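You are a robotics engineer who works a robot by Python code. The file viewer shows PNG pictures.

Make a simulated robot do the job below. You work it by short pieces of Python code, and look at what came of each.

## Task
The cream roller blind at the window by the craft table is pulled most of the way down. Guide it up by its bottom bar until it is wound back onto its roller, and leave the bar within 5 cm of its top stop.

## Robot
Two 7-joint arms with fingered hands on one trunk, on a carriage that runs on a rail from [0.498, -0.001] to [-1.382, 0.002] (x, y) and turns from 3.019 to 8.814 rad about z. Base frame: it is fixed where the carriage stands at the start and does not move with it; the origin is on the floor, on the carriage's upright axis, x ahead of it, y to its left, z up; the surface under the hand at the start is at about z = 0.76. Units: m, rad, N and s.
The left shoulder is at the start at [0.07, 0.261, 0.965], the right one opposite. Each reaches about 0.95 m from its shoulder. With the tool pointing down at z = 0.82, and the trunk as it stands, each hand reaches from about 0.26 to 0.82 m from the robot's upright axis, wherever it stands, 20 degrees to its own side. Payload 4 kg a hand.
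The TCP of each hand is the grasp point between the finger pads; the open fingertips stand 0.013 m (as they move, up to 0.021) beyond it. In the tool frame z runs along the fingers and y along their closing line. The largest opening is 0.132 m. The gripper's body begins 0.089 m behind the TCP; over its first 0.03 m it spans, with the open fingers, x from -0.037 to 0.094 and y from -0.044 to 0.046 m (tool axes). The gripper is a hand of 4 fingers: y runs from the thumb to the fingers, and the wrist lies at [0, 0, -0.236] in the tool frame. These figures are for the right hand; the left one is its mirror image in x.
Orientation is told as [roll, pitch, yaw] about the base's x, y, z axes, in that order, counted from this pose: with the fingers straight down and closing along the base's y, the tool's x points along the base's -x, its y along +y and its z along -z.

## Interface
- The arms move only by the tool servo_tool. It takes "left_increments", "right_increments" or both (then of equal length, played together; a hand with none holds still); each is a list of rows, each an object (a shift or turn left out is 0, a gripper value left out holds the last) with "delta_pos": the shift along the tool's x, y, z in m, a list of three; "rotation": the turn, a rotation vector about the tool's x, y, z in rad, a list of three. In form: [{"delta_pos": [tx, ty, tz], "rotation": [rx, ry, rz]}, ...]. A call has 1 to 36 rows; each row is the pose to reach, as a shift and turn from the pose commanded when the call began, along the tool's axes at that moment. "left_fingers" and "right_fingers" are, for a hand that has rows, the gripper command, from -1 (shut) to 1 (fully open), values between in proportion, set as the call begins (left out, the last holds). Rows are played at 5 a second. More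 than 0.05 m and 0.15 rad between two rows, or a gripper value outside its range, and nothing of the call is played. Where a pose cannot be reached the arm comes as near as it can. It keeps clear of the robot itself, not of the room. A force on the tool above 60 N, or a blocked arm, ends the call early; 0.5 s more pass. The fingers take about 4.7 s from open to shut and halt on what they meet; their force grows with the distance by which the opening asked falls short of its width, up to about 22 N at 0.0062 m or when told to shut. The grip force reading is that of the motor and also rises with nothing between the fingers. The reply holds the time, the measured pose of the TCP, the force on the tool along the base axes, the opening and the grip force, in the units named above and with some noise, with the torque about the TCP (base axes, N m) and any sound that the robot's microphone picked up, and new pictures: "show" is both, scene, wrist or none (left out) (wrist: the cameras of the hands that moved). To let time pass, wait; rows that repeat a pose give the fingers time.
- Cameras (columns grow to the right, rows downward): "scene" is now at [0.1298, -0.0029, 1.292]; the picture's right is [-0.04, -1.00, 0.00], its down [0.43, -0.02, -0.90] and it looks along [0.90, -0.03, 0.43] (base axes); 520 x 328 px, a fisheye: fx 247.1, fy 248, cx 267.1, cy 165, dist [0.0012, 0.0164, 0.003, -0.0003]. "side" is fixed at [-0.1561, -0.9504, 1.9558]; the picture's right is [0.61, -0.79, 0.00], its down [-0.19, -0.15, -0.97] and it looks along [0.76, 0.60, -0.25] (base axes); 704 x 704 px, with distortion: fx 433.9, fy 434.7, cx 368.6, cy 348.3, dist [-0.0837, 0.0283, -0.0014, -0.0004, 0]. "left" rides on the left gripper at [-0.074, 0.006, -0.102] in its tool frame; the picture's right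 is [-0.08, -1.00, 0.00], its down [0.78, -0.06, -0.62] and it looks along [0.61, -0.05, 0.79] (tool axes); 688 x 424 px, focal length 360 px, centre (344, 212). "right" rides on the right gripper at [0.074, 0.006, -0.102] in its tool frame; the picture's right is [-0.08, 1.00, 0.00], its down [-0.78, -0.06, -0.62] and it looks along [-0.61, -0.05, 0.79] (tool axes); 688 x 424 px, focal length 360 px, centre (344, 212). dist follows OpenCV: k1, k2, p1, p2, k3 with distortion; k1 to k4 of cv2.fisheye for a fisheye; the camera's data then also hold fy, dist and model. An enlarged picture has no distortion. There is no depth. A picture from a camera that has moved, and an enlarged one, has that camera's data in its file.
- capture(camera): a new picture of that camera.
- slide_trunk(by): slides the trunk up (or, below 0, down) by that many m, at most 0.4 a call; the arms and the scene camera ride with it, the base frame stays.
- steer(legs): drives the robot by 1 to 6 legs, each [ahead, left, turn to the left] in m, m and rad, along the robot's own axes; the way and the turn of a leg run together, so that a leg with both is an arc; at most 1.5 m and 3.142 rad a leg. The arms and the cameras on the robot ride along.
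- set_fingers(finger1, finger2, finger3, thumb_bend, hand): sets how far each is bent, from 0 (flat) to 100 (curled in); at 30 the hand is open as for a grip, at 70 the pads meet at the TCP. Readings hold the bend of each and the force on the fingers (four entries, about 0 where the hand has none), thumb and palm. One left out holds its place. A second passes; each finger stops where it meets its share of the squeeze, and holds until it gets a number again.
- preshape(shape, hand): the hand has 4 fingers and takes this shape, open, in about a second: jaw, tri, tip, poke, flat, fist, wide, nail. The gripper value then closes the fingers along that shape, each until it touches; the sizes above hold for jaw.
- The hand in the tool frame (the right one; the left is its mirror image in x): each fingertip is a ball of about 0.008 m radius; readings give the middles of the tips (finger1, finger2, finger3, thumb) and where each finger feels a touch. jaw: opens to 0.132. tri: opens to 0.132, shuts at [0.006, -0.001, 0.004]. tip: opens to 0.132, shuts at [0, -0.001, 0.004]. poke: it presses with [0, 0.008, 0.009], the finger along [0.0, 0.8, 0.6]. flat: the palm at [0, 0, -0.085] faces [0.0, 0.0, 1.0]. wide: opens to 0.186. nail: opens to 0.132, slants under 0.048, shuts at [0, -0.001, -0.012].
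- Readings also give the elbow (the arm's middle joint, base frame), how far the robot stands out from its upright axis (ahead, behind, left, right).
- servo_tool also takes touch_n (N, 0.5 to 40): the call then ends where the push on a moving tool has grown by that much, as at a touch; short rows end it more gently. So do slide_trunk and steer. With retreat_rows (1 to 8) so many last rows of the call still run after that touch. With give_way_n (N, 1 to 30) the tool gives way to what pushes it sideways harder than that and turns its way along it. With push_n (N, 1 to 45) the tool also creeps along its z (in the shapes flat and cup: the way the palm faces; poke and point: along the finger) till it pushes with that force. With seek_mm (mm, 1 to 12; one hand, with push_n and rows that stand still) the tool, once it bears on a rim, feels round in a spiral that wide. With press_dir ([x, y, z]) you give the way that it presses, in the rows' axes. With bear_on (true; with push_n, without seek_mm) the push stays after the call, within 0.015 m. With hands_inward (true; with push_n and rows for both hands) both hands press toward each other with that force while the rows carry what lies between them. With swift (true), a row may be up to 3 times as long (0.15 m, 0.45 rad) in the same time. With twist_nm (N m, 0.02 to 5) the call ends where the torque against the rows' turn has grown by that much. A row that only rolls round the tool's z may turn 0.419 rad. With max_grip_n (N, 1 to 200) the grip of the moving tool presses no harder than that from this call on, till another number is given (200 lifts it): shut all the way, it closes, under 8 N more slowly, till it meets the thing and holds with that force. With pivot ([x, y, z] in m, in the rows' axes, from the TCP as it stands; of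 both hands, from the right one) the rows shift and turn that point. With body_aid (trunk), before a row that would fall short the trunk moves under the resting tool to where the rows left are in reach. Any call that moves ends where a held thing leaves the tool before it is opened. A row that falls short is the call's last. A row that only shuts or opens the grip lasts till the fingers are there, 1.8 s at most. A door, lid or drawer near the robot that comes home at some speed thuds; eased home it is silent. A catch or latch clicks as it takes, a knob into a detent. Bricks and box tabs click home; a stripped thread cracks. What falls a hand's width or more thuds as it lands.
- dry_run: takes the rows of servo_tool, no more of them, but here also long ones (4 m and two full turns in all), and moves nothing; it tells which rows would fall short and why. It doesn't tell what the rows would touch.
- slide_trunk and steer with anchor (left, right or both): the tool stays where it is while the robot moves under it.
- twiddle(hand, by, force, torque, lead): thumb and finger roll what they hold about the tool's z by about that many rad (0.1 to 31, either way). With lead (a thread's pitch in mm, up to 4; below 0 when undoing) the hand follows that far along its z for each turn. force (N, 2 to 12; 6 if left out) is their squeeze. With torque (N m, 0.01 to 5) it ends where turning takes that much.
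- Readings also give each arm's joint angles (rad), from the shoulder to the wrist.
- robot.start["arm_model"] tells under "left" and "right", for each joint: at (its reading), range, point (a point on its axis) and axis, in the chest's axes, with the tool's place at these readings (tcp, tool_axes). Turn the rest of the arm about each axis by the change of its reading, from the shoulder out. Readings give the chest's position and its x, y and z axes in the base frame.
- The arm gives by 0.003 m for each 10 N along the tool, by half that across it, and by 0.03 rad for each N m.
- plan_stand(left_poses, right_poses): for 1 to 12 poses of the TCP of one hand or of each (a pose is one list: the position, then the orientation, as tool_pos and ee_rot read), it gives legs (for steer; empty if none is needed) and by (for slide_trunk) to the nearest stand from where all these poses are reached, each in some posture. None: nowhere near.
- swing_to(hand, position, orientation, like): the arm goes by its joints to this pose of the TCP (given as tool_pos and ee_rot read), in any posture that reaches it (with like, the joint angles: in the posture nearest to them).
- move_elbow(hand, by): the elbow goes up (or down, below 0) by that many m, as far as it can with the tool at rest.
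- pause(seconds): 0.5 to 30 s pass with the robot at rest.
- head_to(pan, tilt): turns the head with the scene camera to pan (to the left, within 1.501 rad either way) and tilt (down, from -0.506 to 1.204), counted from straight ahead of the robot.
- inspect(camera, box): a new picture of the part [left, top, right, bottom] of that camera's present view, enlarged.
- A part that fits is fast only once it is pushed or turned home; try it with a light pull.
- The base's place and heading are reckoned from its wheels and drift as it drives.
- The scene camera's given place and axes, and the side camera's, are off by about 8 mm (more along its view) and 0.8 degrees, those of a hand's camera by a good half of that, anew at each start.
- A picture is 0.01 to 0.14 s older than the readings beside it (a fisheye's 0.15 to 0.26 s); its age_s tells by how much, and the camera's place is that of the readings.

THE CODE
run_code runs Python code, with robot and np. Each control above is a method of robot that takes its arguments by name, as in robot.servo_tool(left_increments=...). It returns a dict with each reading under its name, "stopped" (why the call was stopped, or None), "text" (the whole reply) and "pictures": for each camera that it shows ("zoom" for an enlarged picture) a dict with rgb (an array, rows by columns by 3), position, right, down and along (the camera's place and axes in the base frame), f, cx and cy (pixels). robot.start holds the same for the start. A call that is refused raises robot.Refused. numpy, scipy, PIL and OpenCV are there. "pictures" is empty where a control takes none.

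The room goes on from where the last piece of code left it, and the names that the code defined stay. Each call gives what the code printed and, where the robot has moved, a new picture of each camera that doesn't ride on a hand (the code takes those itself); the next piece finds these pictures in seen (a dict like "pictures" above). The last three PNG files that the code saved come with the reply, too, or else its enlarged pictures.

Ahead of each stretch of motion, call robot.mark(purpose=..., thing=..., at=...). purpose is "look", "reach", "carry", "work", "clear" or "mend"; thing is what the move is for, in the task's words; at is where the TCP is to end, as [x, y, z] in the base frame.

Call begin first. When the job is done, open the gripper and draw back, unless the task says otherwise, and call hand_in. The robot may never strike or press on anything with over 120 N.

Request:
begin()

```text
The code runs in /workdir/runs/start0.
time_s: 0.0
left_tool_pos: [0.4762, -0.0863, 1.1372]
left_ee_rot: [0.0, 0.0, 0.001]
left_force: [-0.4, -0.2, 0.7]
left_torque: [0.01, 0.01, 0.05]
left_finger_gap: 0.1321
left_grip_force: 0.1
left_shape: jaw
left_bend: [30.0, 30.0, 30.0, 30.0]
left_finger forces: [0.1, 0.1, 0.0, 0.0, 0.0, 0.1]
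left_fingertips: [[-0.0226, 0.0737, 0.0044], [-0.0003, 0.0743, 0.0056], [0.0237, 0.0735, 0.0038], [0.0, -0.0759, 0.0036]]
left_joint angles: [2.342, -0.164, -1.7, 0.646, -0.878, 2.011, -0.651]
left_elbow: [0.3351, 0.1674, 1.2159]
right_tool_pos: [0.4637, -0.4845, 1.1366]
right_ee_rot: [0.0, -0.001, 0.0]
right_force: [-0.6, 0.8, 0.2]
right_torque: [-0.01, -0.01, 0.0]
right_finger_gap: 0.1318
right_grip_force: 0.1
right_shape: jaw
right_bend: [30.0, 30.0, 30.0, 30.0]
right_finger forces: [0.0, 0.0, 0.0, 0.1, 0.1, 0.1]
right_fingertips: [[0.0228, 0.074, 0.0044], [-0.0002, 0.074, 0.0048], [-0.0225, 0.0745, 0.0052], [-0.0004, -0.0753, 0.0037]]
right_joint angles: [-0.145, 2.559, 0.042, 1.133, -0.602, 1.813, 1.361]
right_elbow: [0.1455, -0.4653, 1.2694]
trunk travel left (down, up): [-0.442, 0.498]
robot x, y, heading: [0.0018, 0.0001, 0.001]
stands out: [0.708, 1.592, 0.327, 0.592]
chest position: [0.0003, 0.001, 0.9643]
chest axes: [[1.0, 0.0, 0.0], [0.0, 1.0, 0.0], [0.0, 0.0, 1.0]]
head pan, tilt: [-0.037, -0.447]
at 0 s; pictures: scene, side
```

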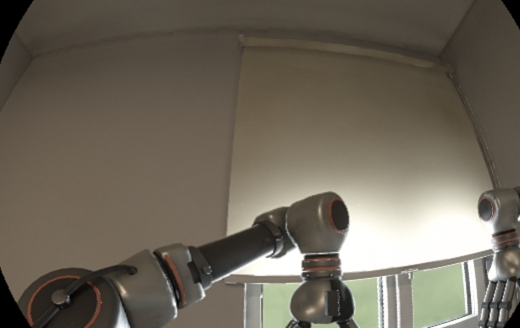

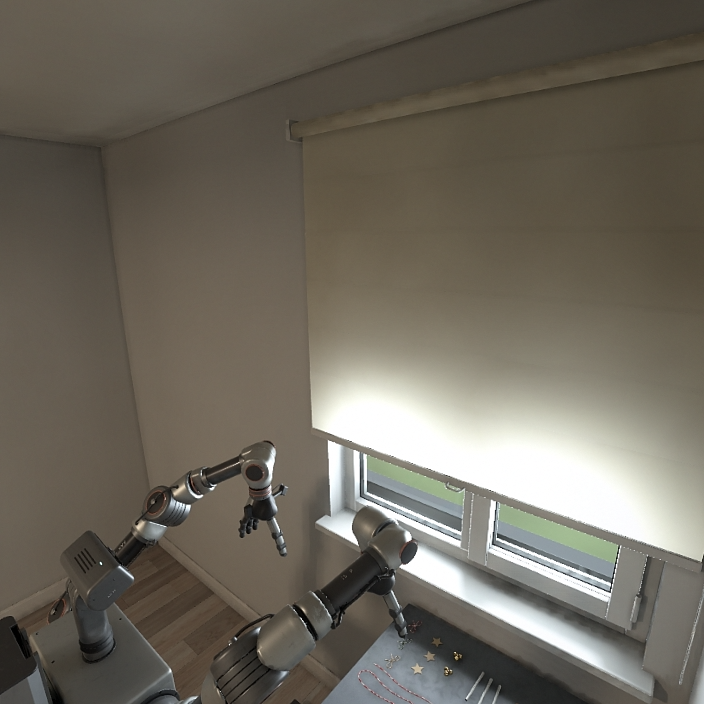

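```python
import json
print(robot.start.keys())
for k,v in robot.start['pictures'].items():
    print(k,{a:b for a,b in v.items() if a!='rgb'})
print(robot.start['arm_model'])
r1=robot.inspect(camera='side',box=[400,430,540,570])
r2=robot.inspect(camera='side',box=[270,90,370,190])
r3=robot.inspect(camera='side',box=[290,380,704,704])
```

```text
dict_keys(['stopped', 'text', 'time_s', 'left_tool_pos', 'left_ee_rot', 'left_force', 'left_torque', 'left_finger_gap', 'left_grip_force', 'left_shape', 'left_bend', 'left_finger forces', 'left_fingertips', 'left_joint angles', 'left_elbow', 'right_tool_pos', 'right_ee_rot', 'right_force', 'right_torque', 'right_finger_gap', 'right_grip_force', 'right_shape', 'right_bend', 'right_finger forces', 'right_fingertips', 'right_joint angles', 'right_elbow', 'trunk travel left (down, up)', 'robot x, y, heading', 'stands out', 'chest position', 'chest axes', 'head pan, tilt', 'pictures', 'arm_model'])
scene {'position': array([ 0.1298, -0.0029,  1.292 ]), 'right': array([-0.0369, -0.9993,  0.    ]), 'down': array([ 0.4321, -0.016 , -0.9017]), 'along': array([ 0.9011, -0.0333,  0.4324]), 'f': 247.1, 'cx': 267.1, 'cy': 165.0, 'fy': 248.0, 'dist': array([ 0.0012,  0.0164,  0.003 , -0.0003]), 'model': 'fisheye', 'age_s': 0.201}
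right {'position': array([ 0.3902, -0.4785,  1.2399]), 'right': array([ 7.80e-02,  9.97e-01, -7.00e-04]), 'down': array([ 0.7851, -0.061 ,  0.6164]), 'along': array([ 0.6144, -0.0487, -0.7874]), 'f': 360.4, 'cx': 344.0, 'cy': 212.0, 'age_s': 0.038}
left {'position': array([ 0.5494, -0.0797,  1.2388]), 'right': array([ 7.570e-02, -9.972e-01,  3.000e-04]), 'down': array([-0.7857, -0.0594,  0.6157]), 'along': array([-0.6139, -0.0468, -0.788 ]), 'f': 360.4, 'cx': 344.0, 'cy': 212.0, 'age_s': 0.032}
side {'position': array([-0.1561, -0.9504,  1.9558]), 'right': array([ 0.6147, -0.7887,  0.    ]), 'down': array([-0.1939, -0.1511, -0.9693]), 'along': array([ 0.7645,  0.5959, -0.2458]), 'f': 433.9, 'cx': 368.6, 'cy': 348.3, 'fy': 434.7, 'dist': array([-0.0837,  0.0283, -0.0014, -0.0004,  0.    ]), 'model': 'radial', 'age_s': 0.079}
{'left': {'at': [2.34241, -0.16441, -1.70013, 0.6463, -0.87738, 2.00992, -0.65083], 'range': [[-1.15192, 2.96706], [-0.40143, 2.56563], [-2.56563, 2.56563], [0.03491, 2.51327], [-2.86234, 2.86234], [-2.00713, 2.00713], [-3.00197, 3.00197]], 'point': [[0.07, 0.1879, 0.0], [0.07, 0.261, 0.0], [0.149, 0.2427, 0.0769], [0.3326, 0.1694, 0.2499], [0.4046, 0.1146, 0.313], [0.4764, -0.0863, 0.4085], [0.4764, -0.0864, 0.3535]], 'axis': [[0.0, -1.0, 0.0], [-0.6973, 0.0, 0.7167], [-0.7071, 0.1637, -0.6879], [0.7066, 0.1272, -0.696], [-0.5486, 0.7198, -0.4253], [0.7954, 0.6061, 0.0], [-0.0001, 0.0001, 1.0]], 'slides': [False, False, False, False, False, False, False], 'tcp': [0.4764, -0.0864, 0.1722], 'tool_axes': [[-1.0, -0.0003, -0.0001], [-0.0003, 1.0, -0.0001], [0.0001, -0.0001, -1.0]]}, 'right': {'at': [-0.14469, 2.55865, 0.04189, 1.13289, -0.60284, 1.81357, 1.36153], 'range': [[-1.15192, 2.96706], [-0.40143, 2.56563], [-2.56563, 2.56563], [0.03491, 2.51327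], [-2.86234, 2.86234], [-2.00713, 2.00713], [-3.00197, 3.00197]], 'point': [[0.07, -0.188, 0.0], [0.07, -0.2611, 0.0], [0.0835, -0.3226, 0.0923], [0.1459, -0.4651, 0.304], [0.2365, -0.5025, 0.3545], [0.4633, -0.4845, 0.4085], [0.4633, -0.4845, 0.3535]], 'axis': [[0.0, -1.0, 0.0], [-0.9896, 0.0, 0.1442], [0.1204, -0.5505, 0.8261], [0.0379, 0.8341, 0.5503], [0.9494, -0.2018, 0.2406], [0.2079, 0.9781, 0.0], [0.0001, -0.0001, -1.0]], 'slides': [False, False, False, False, False, False, False], 'tcp': [0.4634, -0.4845, 0.1722], 'tool_axes': [[-1.0, 0.0002, -0.0001], [0.0002, 1.0, -0.0001], [0.0001, -0.0001, -1.0]]}}
at 0 s; pictures: 002_zoom.png, 003_zoom.png, 004_zoom.png
```

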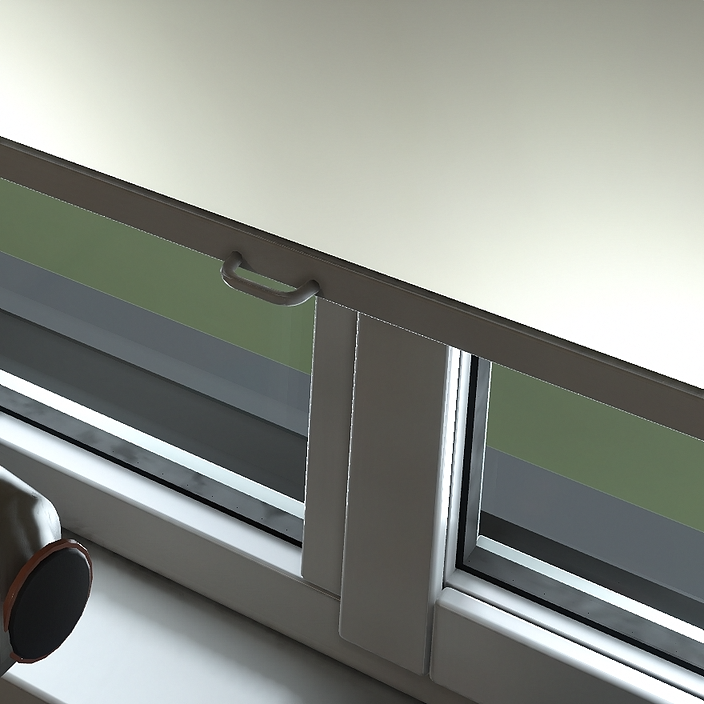

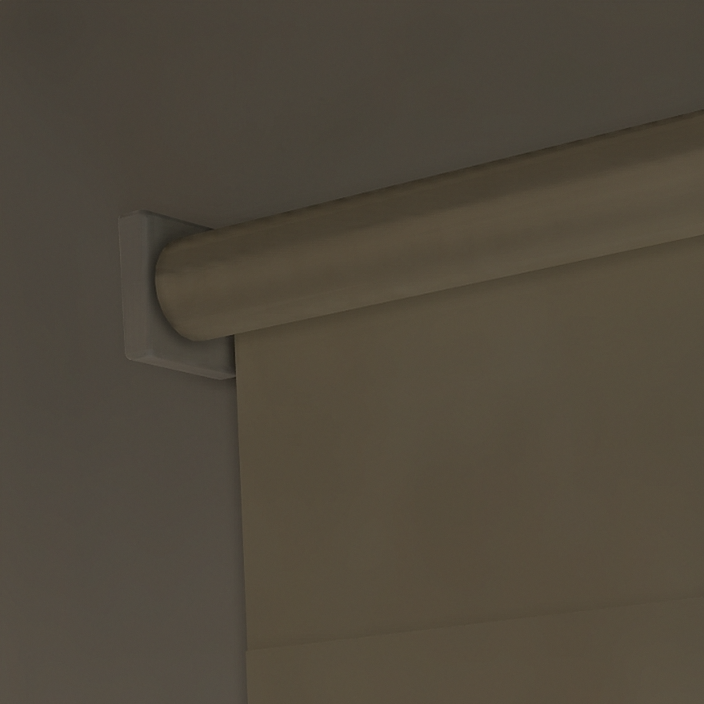

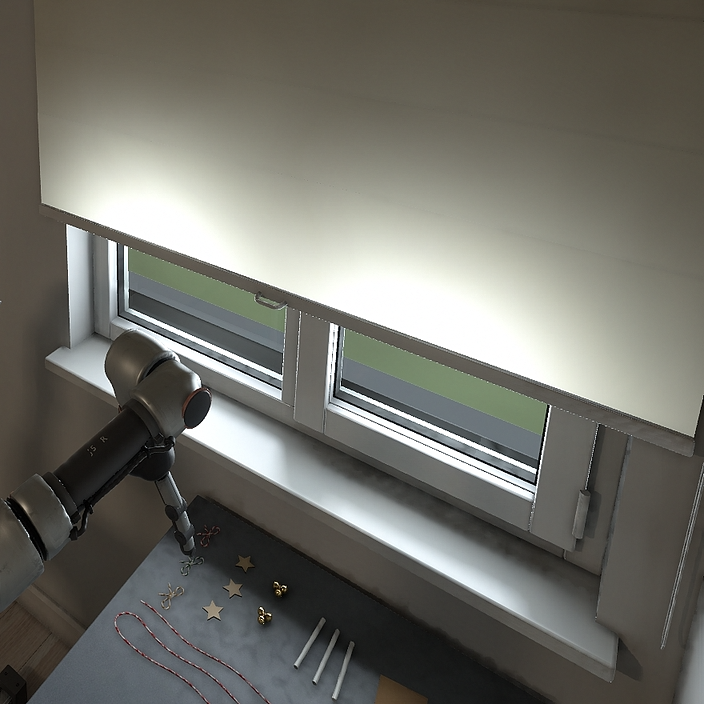

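```python
import cv2
from PIL import Image
def ray(p,u,v):
    f=p['f'];fy=p.get('fy',f)
    K=np.array([[f,0,p['cx']],[0,fy,p['cy']],[0,0,1.]])
    pt=np.array([[[u,v]]],float)
    m=p.get('model')
    if m=='fisheye': x,y=cv2.fisheye.undistortPoints(pt,K,np.array(p['dist'],float))[0,0]
    elif m=='radial': x,y=cv2.undistortPoints(pt,K,np.array(p['dist'],float))[0,0]
    else: x,y=(u-p['cx'])/f,(v-p['cy'])/fy
    d=x*np.array(p['right'])+y*np.array(p['down'])+np.array(p['along'])
    return np.array(p['position']),d/np.linalg.norm(d)
def proj(p,P):
    P=np.atleast_2d(np.array(P,float))-np.array(p['position'])
    C=np.stack([P@p['right'],P@p['down'],P@p['along']],1)
    f=p['f'];fy=p.get('fy',f)
    K=np.array([[f,0,p['cx']],[0,fy,p['cy']],[0,0,1.]])
    m=p.get('model')
    if m=='fisheye': o=cv2.fisheye.projectPoints(C[:,None,:],np.zeros(3),np.zeros(3),K,np.array(p['dist'],float))[0]
    elif m=='radial': o=cv2.projectPoints(C,np.zeros(3),np.zeros(3),K,np.array(p['dist'],float))[0]
    else: o=cv2.projectPoints(C,np.zeros(3),np.zeros(3),K,None)[0]
    return o.reshape(-1,2)
def tri(*rays):
    A=np.zeros((3,3));b=np.zeros(3)
    for o,d in rays:
        M=np.eye(3)-np.outer(d,d);A+=M;b+=M@o
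    P=np.linalg.solve(A,b)
    return P,[float(np.linalg.norm(np.cross(P-o,d))) for o,d in rays]
def info(p): return {a:b for a,b in p.items() if a!='rgb'}
z1=r1['pictures']['zoom'];z2=r2['pictures']['zoom'];z3=r3['pictures']['zoom']
print(info(z1));print(info(z2));print(info(z3))
s1=robot.inspect(camera='scene',box=[340,240,460,320])['pictures']['zoom']
s2=robot.inspect(camera='scene',box=[200,250,290,310])['pictures']['zoom']
s3=robot.inspect(camera='scene',box=[210,15,300,75])['pictures']['zoom']
print(info(s1));print(info(s2));print(info(s3))
```

```text
{'position': array([-0.1561, -0.9504,  1.9558]), 'right': array([ 0.6147, -0.7887,  0.    ]), 'down': array([-0.1939, -0.1511, -0.9693]), 'along': array([ 0.7645,  0.5959, -0.2458]), 'f': 2072.2, 'cx': -147.1, 'cy': -391.1, 'age_s': 0.079}
{'position': array([-0.1561, -0.9504,  1.9558]), 'right': array([ 0.6147, -0.7887,  0.    ]), 'down': array([-0.1939, -0.1511, -0.9693]), 'along': array([ 0.7645,  0.5959, -0.2458]), 'f': 2888.4, 'cx': 684.5, 'cy': 1765.6, 'age_s': 0.079}
{'position': array([-0.1561, -0.9504,  1.9558]), 'right': array([ 0.6147, -0.7887,  0.    ]), 'down': array([-0.1939, -0.1511, -0.9693]), 'along': array([ 0.7645,  0.5959, -0.2458]), 'f': 691.7, 'cx': 131.6, 'cy': 76.9, 'age_s': 0.079}
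{'position': array([ 0.1298, -0.0029,  1.292 ]), 'right': array([-0.0369, -0.9993,  0.    ]), 'down': array([ 0.4321, -0.016 , -0.9017]), 'along': array([ 0.9011, -0.0333,  0.4324]), 'f': 608.8, 'cx': -191.3, 'cy': -122.8, 'age_s': 0.201}
{'position': array([ 0.1298, -0.0029,  1.292 ]), 'right': array([-0.0369, -0.9993,  0.    ]), 'down': array([ 0.4321, -0.016 , -0.9017]), 'along': array([ 0.9011, -0.0333,  0.4324]), 'f': 1236.2, 'cx': 389.8, 'cy': -380.9, 'age_s': 0.201}
{'position': array([ 0.1298, -0.0029,  1.292 ]), 'right': array([-0.0369, -0.9993,  0.    ]), 'down': array([ 0.4321, -0.016 , -0.9017]), 'along': array([ 0.9011, -0.0333,  0.4324]), 'f': 1234.7, 'cx': 331.4, 'cy': 928.4, 'age_s': 0.201}
at 0 s; pictures: 005_zoom.png, 006_zoom.png, 007_zoom.png
```

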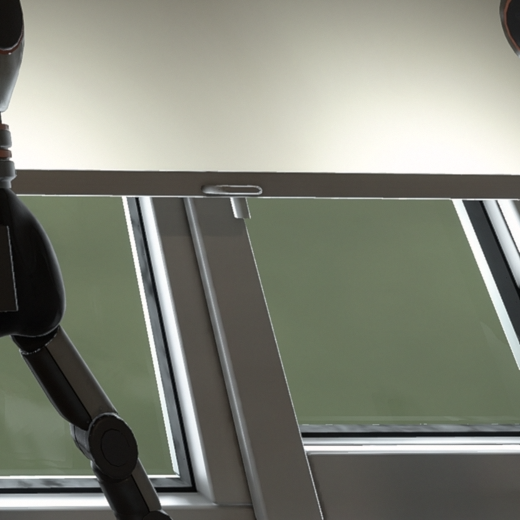

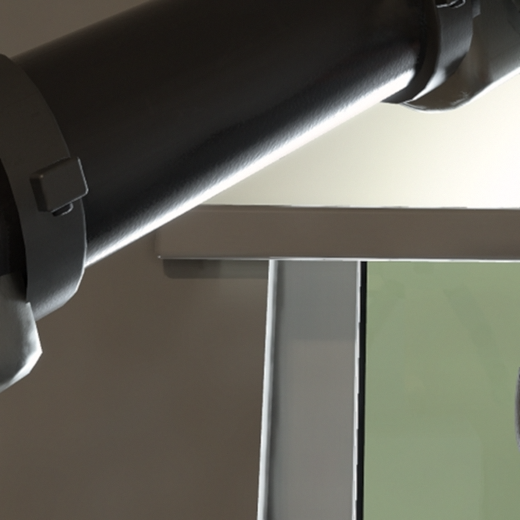

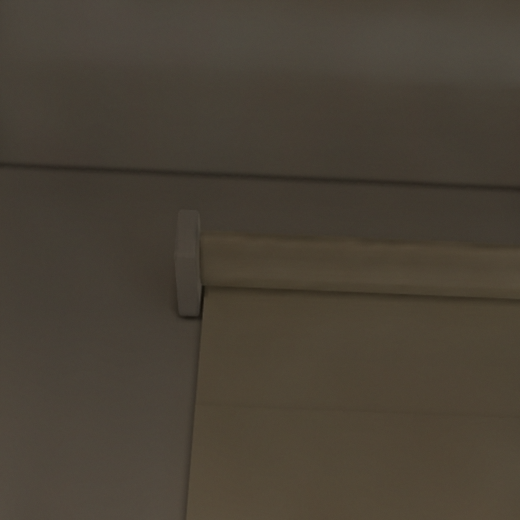

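```python
a1=robot.inspect(camera='side',box=[435,465,485,515])['pictures']['zoom']
a2=robot.inspect(camera='side',box=[295,405,355,465])['pictures']['zoom']
a3=robot.inspect(camera='scene',box=[385,255,425,285])['pictures']['zoom']
for a in (a1,a2,a3): print(info(a),a['rgb'].shape)
print('handle L',tri(ray(z1,234,259),ray(s1,213,190)))
print('handle R',tri(ray(z1,313,287),ray(s1,255,190)))
print('bracket top front',tri(ray(z2,141,212),ray(s3,198,211)))
print('bracket bot front',tri(ray(z2,150,353),ray(s3,196,257)))
print('bracket bot back',tri(ray(z2,235,377),ray(s3,200,316)))
```

```text
{'position': array([-0.1561, -0.9504,  1.9558]), 'right': array([ 0.6147, -0.7887,  0.    ]), 'down': array([-0.1939, -0.1511, -0.9693]), 'along': array([ 0.7645,  0.5959, -0.2458]), 'f': 5851.0, 'cx': -900.6, 'cy': -1585.3, 'age_s': 0.079} (704, 704, 3)
{'position': array([-0.1561, -0.9504,  1.9558]), 'right': array([ 0.6147, -0.7887,  0.    ]), 'down': array([-0.1939, -0.1511, -0.9693]), 'along': array([ 0.7645,  0.5959, -0.2458]), 'f': 5010.2, 'cx': 859.3, 'cy': -654.6, 'age_s': 0.079} (704, 704, 3)
{'position': array([ 0.1298, -0.0029,  1.292 ]), 'right': array([-0.0369, -0.9993,  0.    ]), 'down': array([ 0.4321, -0.016 , -0.9017]), 'along': array([ 0.9011, -0.0333,  0.4324]), 'f': 1921.4, 'cx': -1042.2, 'cy': -727.7, 'age_s': 0.201} (520, 520, 3)
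handle L (array([ 0.84438832, -0.45786303,  1.27646946]), [0.005484327956892435, 0.005484327956892294])
handle R (array([ 0.84797332, -0.50670095,  1.27576928]), [0.004842933419456466, 0.004842933419456282])
bracket top front (array([0.80750517, 0.09099877, 2.30019699]), [0.011359802044296376, 0.011359802044296461])
bracket bot front (array([0.80859974, 0.09018027, 2.24323427]), [0.01146542981672642, 0.011465429816726444])
bracket bot back (array([0.86148829, 0.09054815, 2.24110248]), [0.012578270377585665, 0.012578270377585807])
at 0 s; pictures: 008_zoom.png, 009_zoom.png, 010_zoom.png
```

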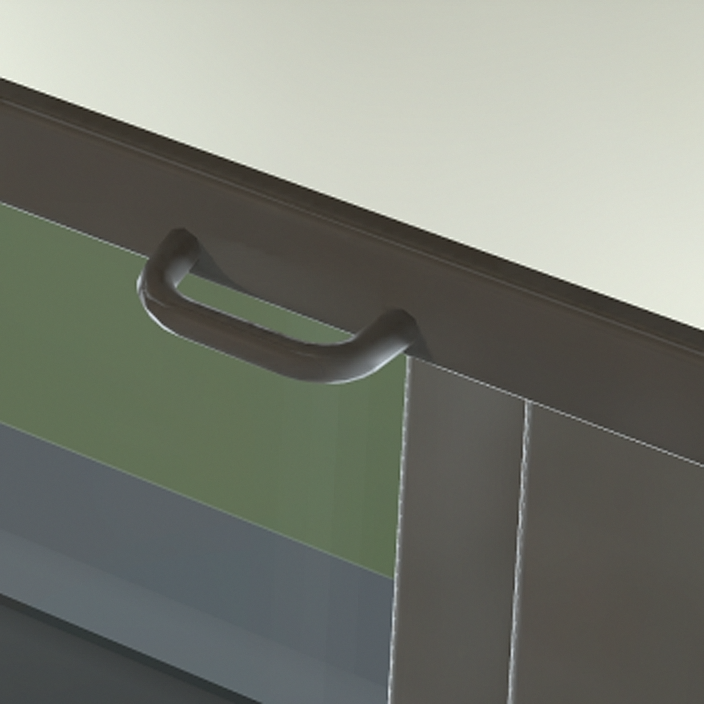

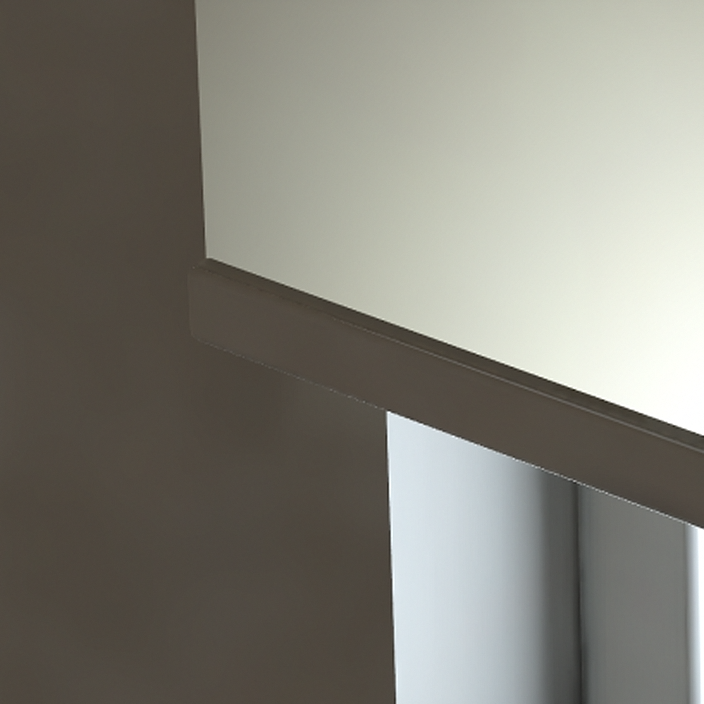

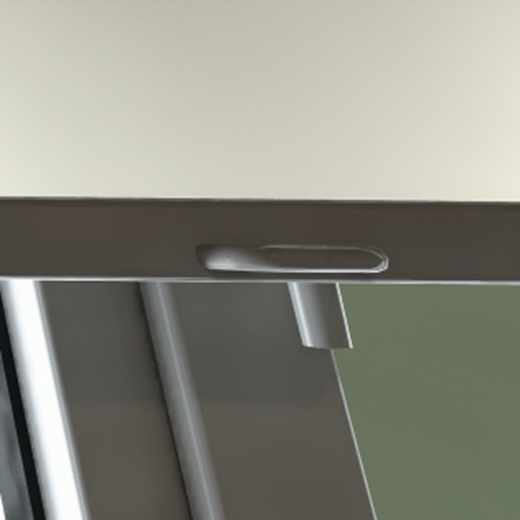

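```python
def onplane(r,ax,val):
    o,d=r;return o+d*(val-o[ax])/d[ax]
side=robot.start['pictures']['side'];scene=robot.start['pictures']['scene']
print('table corner',onplane(ray(side,411,603),2,0.76),onplane(ray(side,322,703),2,0.76),onplane(ray(side,585,703),2,0.76))
print('bar left bottom',tri(ray(a2,191,338),ray(s2,158,258)))
print('reveal',tri(ray(a2,388,412),ray(s2,272,262)))
print('handle L',tri(ray(a1,182,250),ray(a3,210,257)))
print('handle R',tri(ray(a1,398,331),ray(a3,335,258)))
for uv in [(182,250),(398,331),(160,290),(190,320),(300,361),(340,362)]:
    print(uv,onplane(ray(a1,*uv),2,1.276))
for n in ('left','right'):
    Image.fromarray(robot.start['pictures'][n]['rgb']).save(n+'.png')
b=robot.inspect(camera='side',box=[0,400,304,704])['pictures']['zoom']
Image.fromarray(b['rgb']).save('b.png')
```

```text
table corner [ 0.86422335 -0.33890768  0.76      ] [ 0.42991071 -0.33527986  0.76      ] [ 0.85744708 -0.89966202  0.76      ]
bar left bottom (array([0.84497491, 0.09094948, 1.27307008]), [0.0028616876725096525, 0.0028616876725101287])
reveal (array([0.86426914, 0.02990251, 1.26533706]), [0.003556265134400607, 0.0035562651344006515])
handle L (array([ 0.85086485, -0.45548002,  1.27514566]), [0.0031920833663442428, 0.003192083366344054])
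handle R (array([ 0.85490276, -0.50268486,  1.27369061]), [0.0020014163287567287, 0.0020014163287566515])
(182, 250) [ 0.85451403 -0.45267868  1.276     ]
(398, 331) [ 0.85458596 -0.50220102  1.276     ]
(160, 290) [ 0.83803649 -0.45624478  1.276     ]
(190, 320) [ 0.83184873 -0.46645361  1.276     ]
(300, 361) [ 0.83223954 -0.49124409  1.276     ]
(340, 362) [ 0.83693784 -0.49785748  1.276     ]
at 0 s; pictures: left.png, right.png, b.png
```

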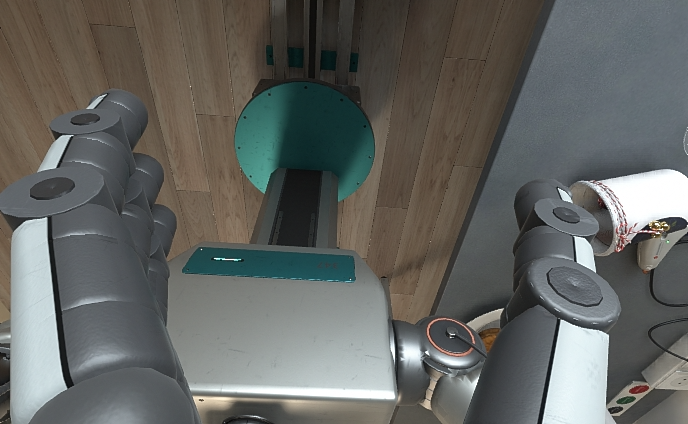

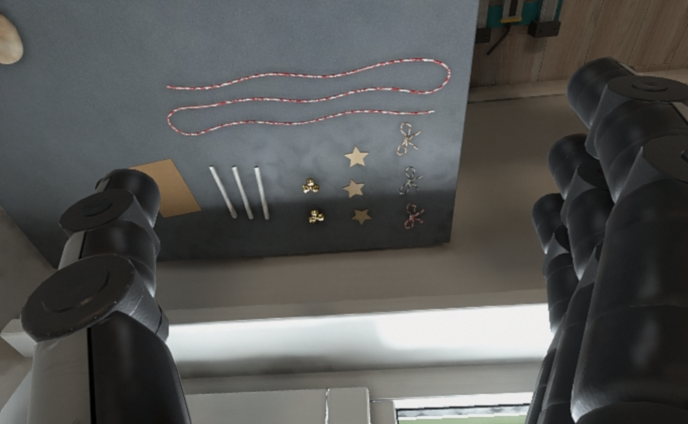

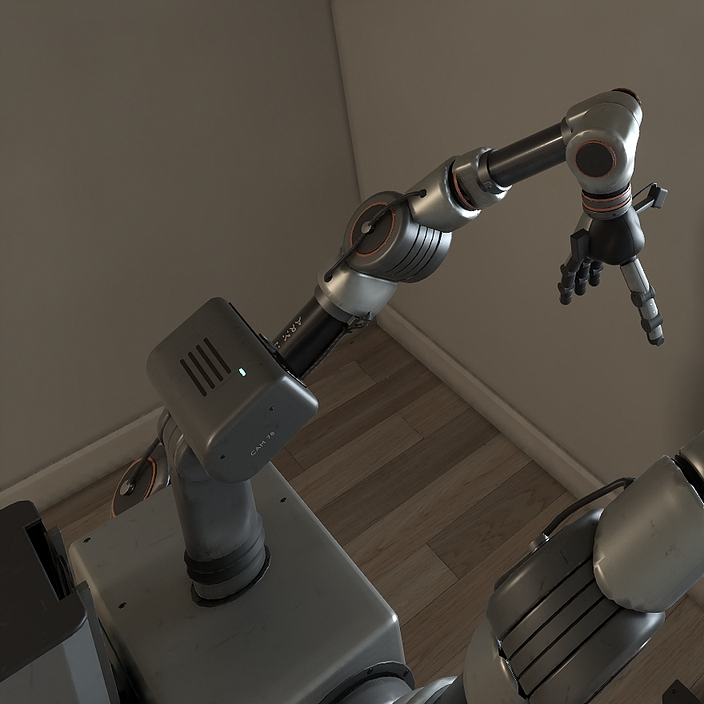

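```python
from scipy.spatial.transform import Rotation as Rot, Slerp
from scipy.optimize import least_squares
AM=robot.start['arm_model']
R0=np.diag([-1.,1,-1])
def R_of(rpy): return Rot.from_euler('xyz',rpy).as_matrix()@R0
def rpy_of(R): return Rot.from_matrix(R@R0.T).as_euler('xyz')
def fk(h,q):
    m=AM[h];R=np.eye(3);t=np.zeros(3);pts=[]
    for i in range(7):
        a=np.array(m['axis'][i]);a=a/np.linalg.norm(a);p=np.array(m['point'][i])
        pts.append(R@p+t)
        Ri=Rot.from_rotvec(a*(q[i]-m['at'][i])).as_matrix()
        t=R@(p-Ri@p)+t;R=R@Ri
    return R@np.array(m['tcp'])+t,R@np.array(m['tool_axes']).T,np.array(pts)
def ik(h,P,R,q0,w=0.01,elbow=None):
    rg=np.array(AM[h]['range'])
    def res(q):
        p,r,pts=fk(h,q)
        e=[(p-P)*3,Rot.from_matrix(r@R.T).as_rotvec(),w*(q-q0)]
        if elbow is not None: e.append(0.05*(pts[3]-elbow))
        return np.concatenate(e)
    s=least_squares(res,np.clip(q0,rg[:,0]+1e-3,rg[:,1]-1e-3),bounds=(rg[:,0],rg[:,1]))
    p,r,pts=fk(h,s.x)
    return s.x,np.linalg.norm(p-P),np.linalg.norm(Rot.from_matrix(r@R.T).as_rotvec()),pts[3]
def Rg(pitch,fingers_up=True):
    p=np.radians(pitch);z=np.array([np.cos(p),0,np.sin(p)]);y=np.array([-np.sin(p),0,np.cos(p)])*(1 if fingers_up else -1)
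    return np.stack([np.cross(y,z),y,z],1)
np.set_printoptions(precision=3,suppress=True,linewidth=150)
for fu in (True,False):
  for bx,pitch in ((0.40,35),):
    print('fingers up',fu,bx,pitch,rpy_of(Rg(pitch,fu)))
    q=np.array([-0.2,0.6,0,2.0,0,0.3,0.]);
    for z in np.arange(1.276,2.27,0.08):
        tz=0.9643+0.498
        q,ep,er,el=ik('right',np.array([0.83-bx,-0.48,z-tz]),Rg(pitch,fu),q)
        print(round(z,3),q,round(ep,4),round(er,3),el)
for pitch in (25,35,45):
  for fu in (True,False):
    o=list(rpy_of(Rg(pitch,fu)))
    r=robot.plan_stand(right_poses=[[0.83,-0.48,z]+o for z in (1.276,1.5,1.8,2.0,2.23)])
    print(pitch,fu,r['text'])
```

```text
fingers up True 0.4 35 [ 2.182  0.    -1.571]
1.276 [-0.537  0.283  0.288  2.104  0.241  0.562  0.175] 0.0 0.0 [-0.086 -0.374 -0.321]
1.356 [-0.511  0.29   0.379  2.303  0.251  0.324  0.229] 0.0 0.0 [-0.078 -0.379 -0.323]
1.436 [-0.422  0.33   0.471  2.46   0.259  0.061  0.308] 0.0 0.0 [-0.047 -0.395 -0.329]
1.516 [-0.306  0.467  0.531  2.513 -0.001 -0.155  0.693] 0.0001 0.0 [-0.002 -0.443 -0.319]
1.596 [-0.271  0.742  0.61   2.513 -0.19  -0.341  1.099] 0.0001 0.0 [ 0.025 -0.526 -0.26 ]
1.676 [-0.215  0.997  0.716  2.509 -0.042 -0.528  1.185] 0.0 0.0 [ 0.054 -0.585 -0.186]
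1.756 [-0.16   1.231  0.825  2.443  0.136 -0.641  1.232] 0.0 0.0 [ 0.075 -0.62  -0.105]
1.836 [-0.098  1.441  0.902  2.323  0.311 -0.69   1.246] 0.0 0.0 [ 0.087 -0.634 -0.026]
1.916 [-0.047  1.639  0.949  2.157  0.471 -0.685  1.236] 0.0 0.0 [ 0.091 -0.631  0.05 ]
1.996 [-0.014  1.831  0.975  1.951  0.633 -0.642  1.194] 0.0 0.0 [ 0.089 -0.614  0.121]
2.076 [ 0.004  2.029  0.982  1.703  0.829 -0.573  1.1  ] 0.0 0.0 [ 0.087 -0.584  0.188]
2.156 [-0.008  2.245  0.995  1.391  1.124 -0.505  0.888] 0.0001 0.0 [ 0.089 -0.536  0.253]
2.236 [-0.141  2.508  1.217  0.879  1.532 -0.577  0.385] 0.0002 0.0 [ 0.125 -0.458  0.313]
fingers up False 0.4 35 [-2.182  0.     1.571]
1.276 [-0.24  -0.1    0.656  1.919 -0.707  0.79  -2.125] 0.0001 0.0 [ 0.006 -0.243 -0.368]
1.356 [-0.258  0.004  0.626  2.107 -0.768  0.571 -1.953] 0.0 0.0 [-0.001 -0.281 -0.367]
1.436 [-0.286  0.209  0.59   2.257 -0.801  0.3   -1.775] 0.0 0.0 [-0.007 -0.356 -0.354]
1.516 [-0.339  0.516  0.585  2.371 -0.734 -0.019 -1.648] 0.0 0.0 [-0.01  -0.46  -0.306]
1.596 [-0.404  0.828  0.681  2.439 -0.566 -0.291 -1.585] 0.0 0.0 [-0.001 -0.549 -0.228]
1.676 [-0.477  1.081  0.879  2.452 -0.318 -0.467 -1.593] 0.0 0.0 [ 0.017 -0.601 -0.146]
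1.756 [-0.498  1.277  1.085  2.413 -0.012 -0.58  -1.697] 0.0 0.0 [ 0.044 -0.626 -0.079]
1.836 [-0.44   1.455  1.212  2.315  0.269 -0.66  -1.826] 0.0 0.0 [ 0.074 -0.635 -0.017]
1.916 [-0.357  1.632  1.274  2.159  0.486 -0.702 -1.936] 0.0 0.0 [ 0.097 -0.631  0.046]
1.996 [-0.284  1.81   1.301  1.956  0.666 -0.705 -2.042] 0.0 0.0 [ 0.111 -0.616  0.111]
2.076 [-0.228  1.997  1.31   1.705  0.847 -0.679 -2.172] 0.0 0.0 [ 0.119 -0.588  0.175]
2.156 [-0.198  2.206  1.322  1.385  1.073 -0.642 -2.372] 0.0 0.0 [ 0.126 -0.543  0.239]
2.236 [-0.227  2.494  1.436  0.873  1.388 -0.659 -2.778] 0.0001 0.0 [ 0.145 -0.461  0.307]
25 True legs: None
by: None
25 False legs: None
by: None
35 True legs: None
by: None
35 False legs: None
by: None
45 True legs: None
by: None
45 False legs: None
by: None
at 0 s; pictures: scene, side
```

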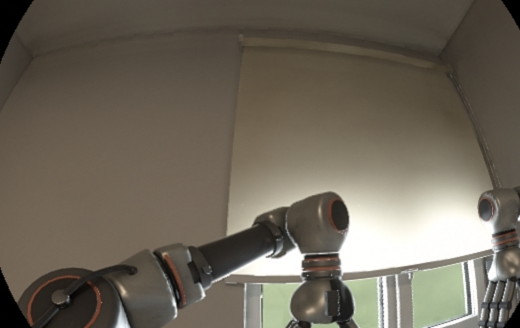

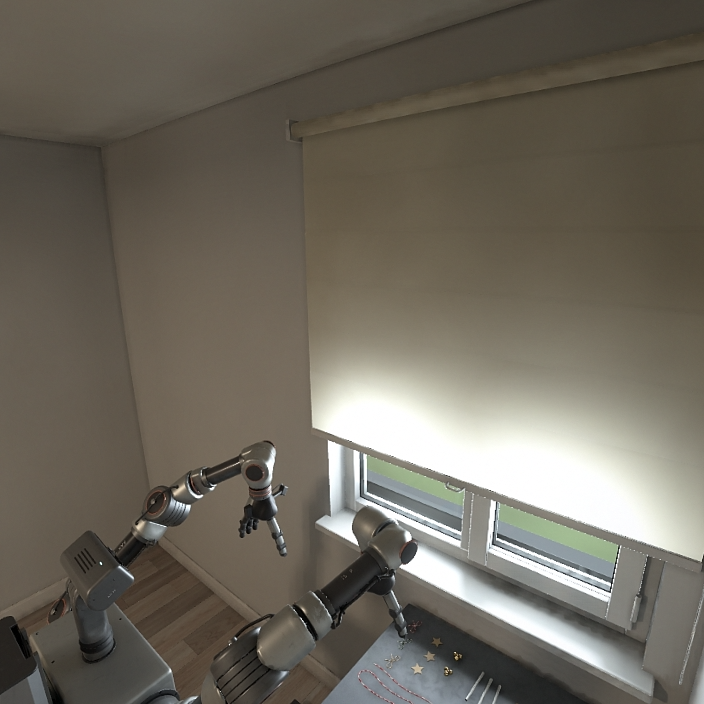

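```python
c1=robot.inspect(camera='side',box=[220,470,310,560])['pictures']['zoom']
c2=robot.inspect(camera='scene',box=[400,30,520,200])['pictures']['zoom']
c3=robot.inspect(camera='side',box=[604,520,704,704])['pictures']['zoom']
```

```text
at 0 s; pictures: 019_zoom.png, 020_zoom.png, 021_zoom.png
```

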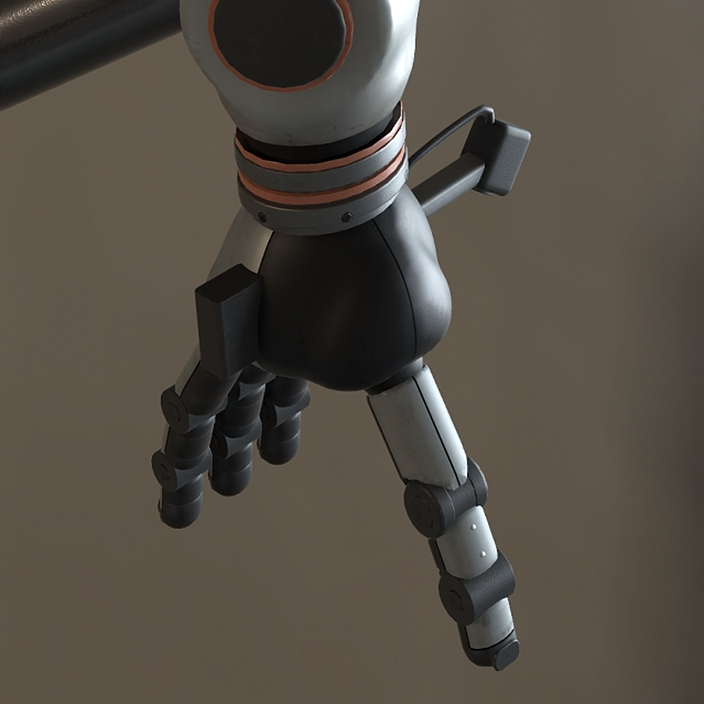

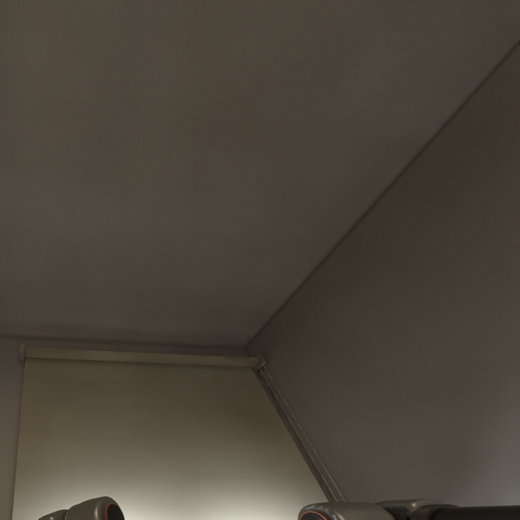

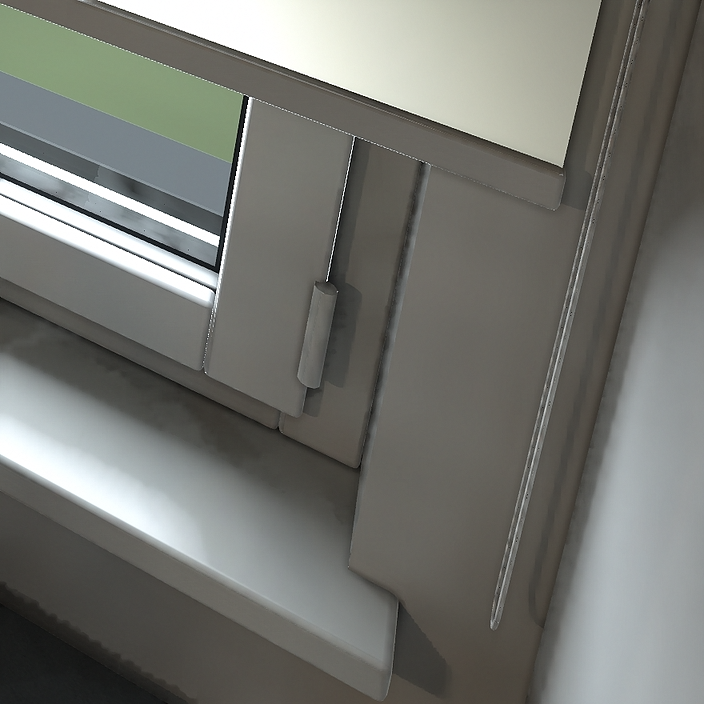

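```python
for pitch in (20,35):
  for fu in (True,False):
    o=list(rpy_of(Rg(pitch,fu)))
    for zs in ((2.23,),(1.8,2.0,2.23),(1.276,)):
        r=robot.plan_stand(right_poses=[[0.83,-0.48,z]+o for z in zs])
        print(pitch,fu,zs,r['text'].replace('\n',' '))
def rows_for(P0,Rc,poses):
    return [{'delta_pos':[float(x) for x in Rc.T@(np.array(P)-P0)],'rotation':[float(x) for x in Rot.from_matrix(Rc.T@R).as_rotvec()]} for P,R in poses]
st=robot.start
P0=np.array(st['right_tool_pos']);Rc=R_of(st['right_ee_rot'])
for fu in (True,False):
  for bx in (0.40,0.45):
    G=Rg(30,fu)
    poses=[(np.array([0.83-bx,-0.48,z]),G) for z in np.arange(1.15,1.78,0.05)]
    r=robot.dry_run(right_increments=rows_for(P0,Rc,poses))
    print(fu,bx,r['text'])
print(r.keys())
```

```text
20 True (2.23,) legs: None by: None
20 True (1.8, 2.0, 2.23) legs: None by: None
20 True (1.276,) legs: [[0.0765, -0.0001, 0.0]] by: 0.0
20 False (2.23,) legs: None by: None
20 False (1.8, 2.0, 2.23) legs: None by: None
20 False (1.276,) legs: [[0.0765, -0.0001, 0.0]] by: 0.0
35 True (2.23,) legs: None by: None
35 True (1.8, 2.0, 2.23) legs: None by: None
35 True (1.276,) legs: [[0.0765, -0.0001, 0.0]] by: 0.0
35 False (2.23,) legs: None by: None
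35 False (1.8, 2.0, 2.23) legs: None by: None
35 False (1.276,) legs: [[0.0765, -0.0001, 0.0]] by: 0.0
True 0.4 right hand would fall short: row 13 (row 13: the arm is stretched; short by 0.004 m and 0.0 rad; another posture of the arm reaches the last pose; with body_aid the robot looks for a place from which the rows are in reach)
right fingertips at the last pose, as now bent (base frame): [[0.398, -0.457, 1.817], [0.398, -0.48, 1.817], [0.398, -0.503, 1.817], [0.471, -0.48, 1.688]]
True 0.45 right hand would fall short: row 13 (row 13: joint 2 at its end (1 is at the shoulder); short by 0.019 m and 0.0 rad; another posture of the arm reaches the last pose; with body_aid the robot looks for a place from which the rows are in reach)
right fingertips at the last pose, as now bent (base frame): [[0.348, -0.457, 1.817], [0.348, -0.48, 1.817], [0.348, -0.503, 1.817], [0.421, -0.48, 1.688]]
False 0.4 right hand would fall short: row 13 (row 13: joint 4 at its end (1 is at the shoulder); short by 0.015 m and 0.0 rad; another posture of the arm reaches the last pose; with body_aid the robot looks for a place from which the rows are in reach)
right fingertips at the last pose, as now bent (base frame): [[0.471, -0.503, 1.689], [0.471, -0.48, 1.689], [0.471, -0.457, 1.689], [0.396, -0.48, 1.818]]
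False 0.45 right hand would fall short: row 13 (row 13: joint 1, 4 at its end (1 is at the shoulder); short by 0.005 m and 0.0 rad; another posture of the arm reaches the last pose; with body_aid the robot looks for a place from which the rows are in reach)
right fingertips at the last pose, as now bent (base frame): [[0.421, -0.503, 1.689], [0.421, -0.48, 1.689], [0.421, -0.457, 1.689], [0.346, -0.48, 1.818]]
dict_keys(['stopped', 'text', 'right hand would fall short', 'right fingertips at the last pose, as now bent (base frame)', 'pictures'])
at 0 s; pictures: scene, side
```

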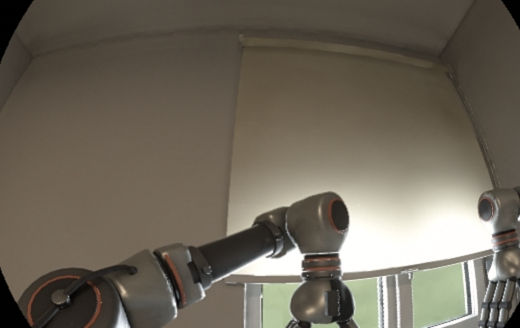

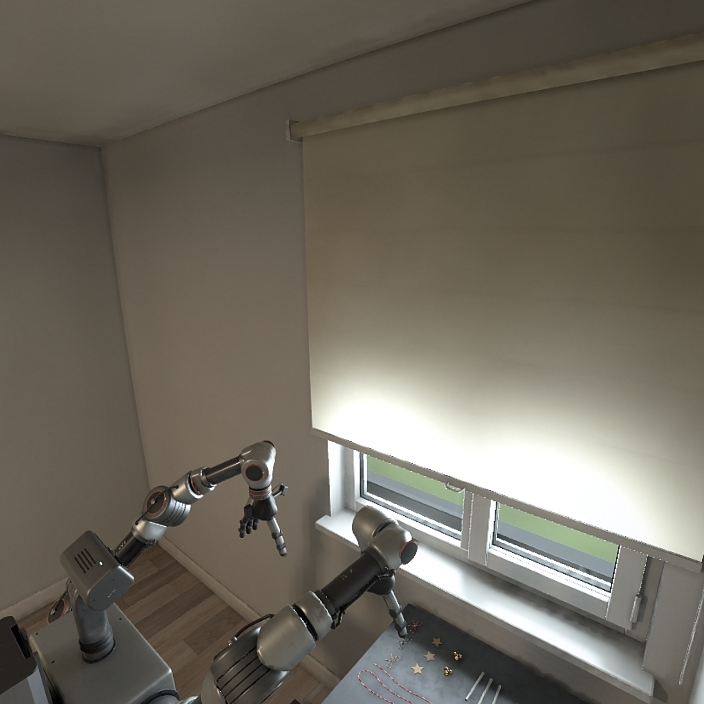

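```python
robot.mark(purpose='look',thing='bottom bar of the roller blind and the craft table',at=[float(x) for x in P0])
r=robot.head_to(pan=-0.95,tilt=0.35)
print(r['text'])
sc2=r['pictures']['scene']
h1=robot.inspect(camera='scene',box=[int(x) for x in (lambda p:[p[0]-20,p[1]-20,p[0]+20,p[1]+20])(proj(sc2,[0.84,-0.479,1.276])[0])])['pictures']['zoom']
print(info(h1))
Image.fromarray(sc2['rgb']).resize((1040,656),Image.LANCZOS).save('sc2.png')
Image.fromarray(h1['rgb']).save('h1.png')
```

```text
time_s: 1.6
left_tool_pos: [0.4762, -0.0864, 1.1372]
left_ee_rot: [0.0, 0.0, 0.001]
left_force: [-0.1, 0.3, -0.1]
left_torque: [0.03, 0.0, 0.01]
left_finger_gap: 0.1321
left_grip_force: 0.1
left_shape: jaw
left_bend: [30.0, 30.0, 30.0, 30.0]
left_finger forces: [0.0, 0.0, 0.0, 0.1, 0.0, 0.0]
left_fingertips: [[-0.0226, 0.0737, 0.0044], [-0.0003, 0.0743, 0.0056], [0.0237, 0.0735, 0.0038], [0.0, -0.0759, 0.0036]]
left_joint angles: [2.342, -0.164, -1.7, 0.646, -0.878, 2.011, -0.651]
left_elbow: [0.3351, 0.1674, 1.2159]
right_tool_pos: [0.4638, -0.4846, 1.1366]
right_ee_rot: [0.0, -0.001, 0.0]
right_force: [-0.3, -0.3, 0.1]
right_torque: [-0.04, 0.03, 0.04]
right_finger_gap: 0.1318
right_grip_force: 0.0
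right_shape: jaw
right_bend: [30.0, 30.0, 30.0, 30.0]
right_finger forces: [0.0, 0.0, 0.0, 0.0, 0.0, 0.0]
right_fingertips: [[0.0228, 0.074, 0.0044], [-0.0002, 0.074, 0.0048], [-0.0225, 0.0745, 0.0052], [-0.0004, -0.0753, 0.0037]]
right_joint angles: [-0.145, 2.559, 0.042, 1.133, -0.602, 1.813, 1.361]
right_elbow: [0.1455, -0.4653, 1.2694]
trunk travel left (down, up): [-0.442, 0.498]
robot x, y, heading: [0.0018, 0.0001, 0.001]
stands out: [0.708, 1.592, 0.327, 0.592]
chest position: [0.0003, 0.001, 0.9643]
chest axes: [[1.0, 0.0, 0.0], [0.0, 1.0, 0.0], [0.0, 0.0, 1.0]]
head pan, tilt: [-0.949, 0.351]
{'position': array([ 0.11 , -0.084,  1.215]), 'right': array([-0.813, -0.582,  0.   ]), 'down': array([-0.2  ,  0.28 , -0.939]), 'along': array([ 0.546, -0.764, -0.344]), 'f': 1939.8, 'cx': 1324.3, 'cy': 1183.8, 'age_s': 0.209}
at 2 s; pictures: scene, side, sc2.png, h1.png
```

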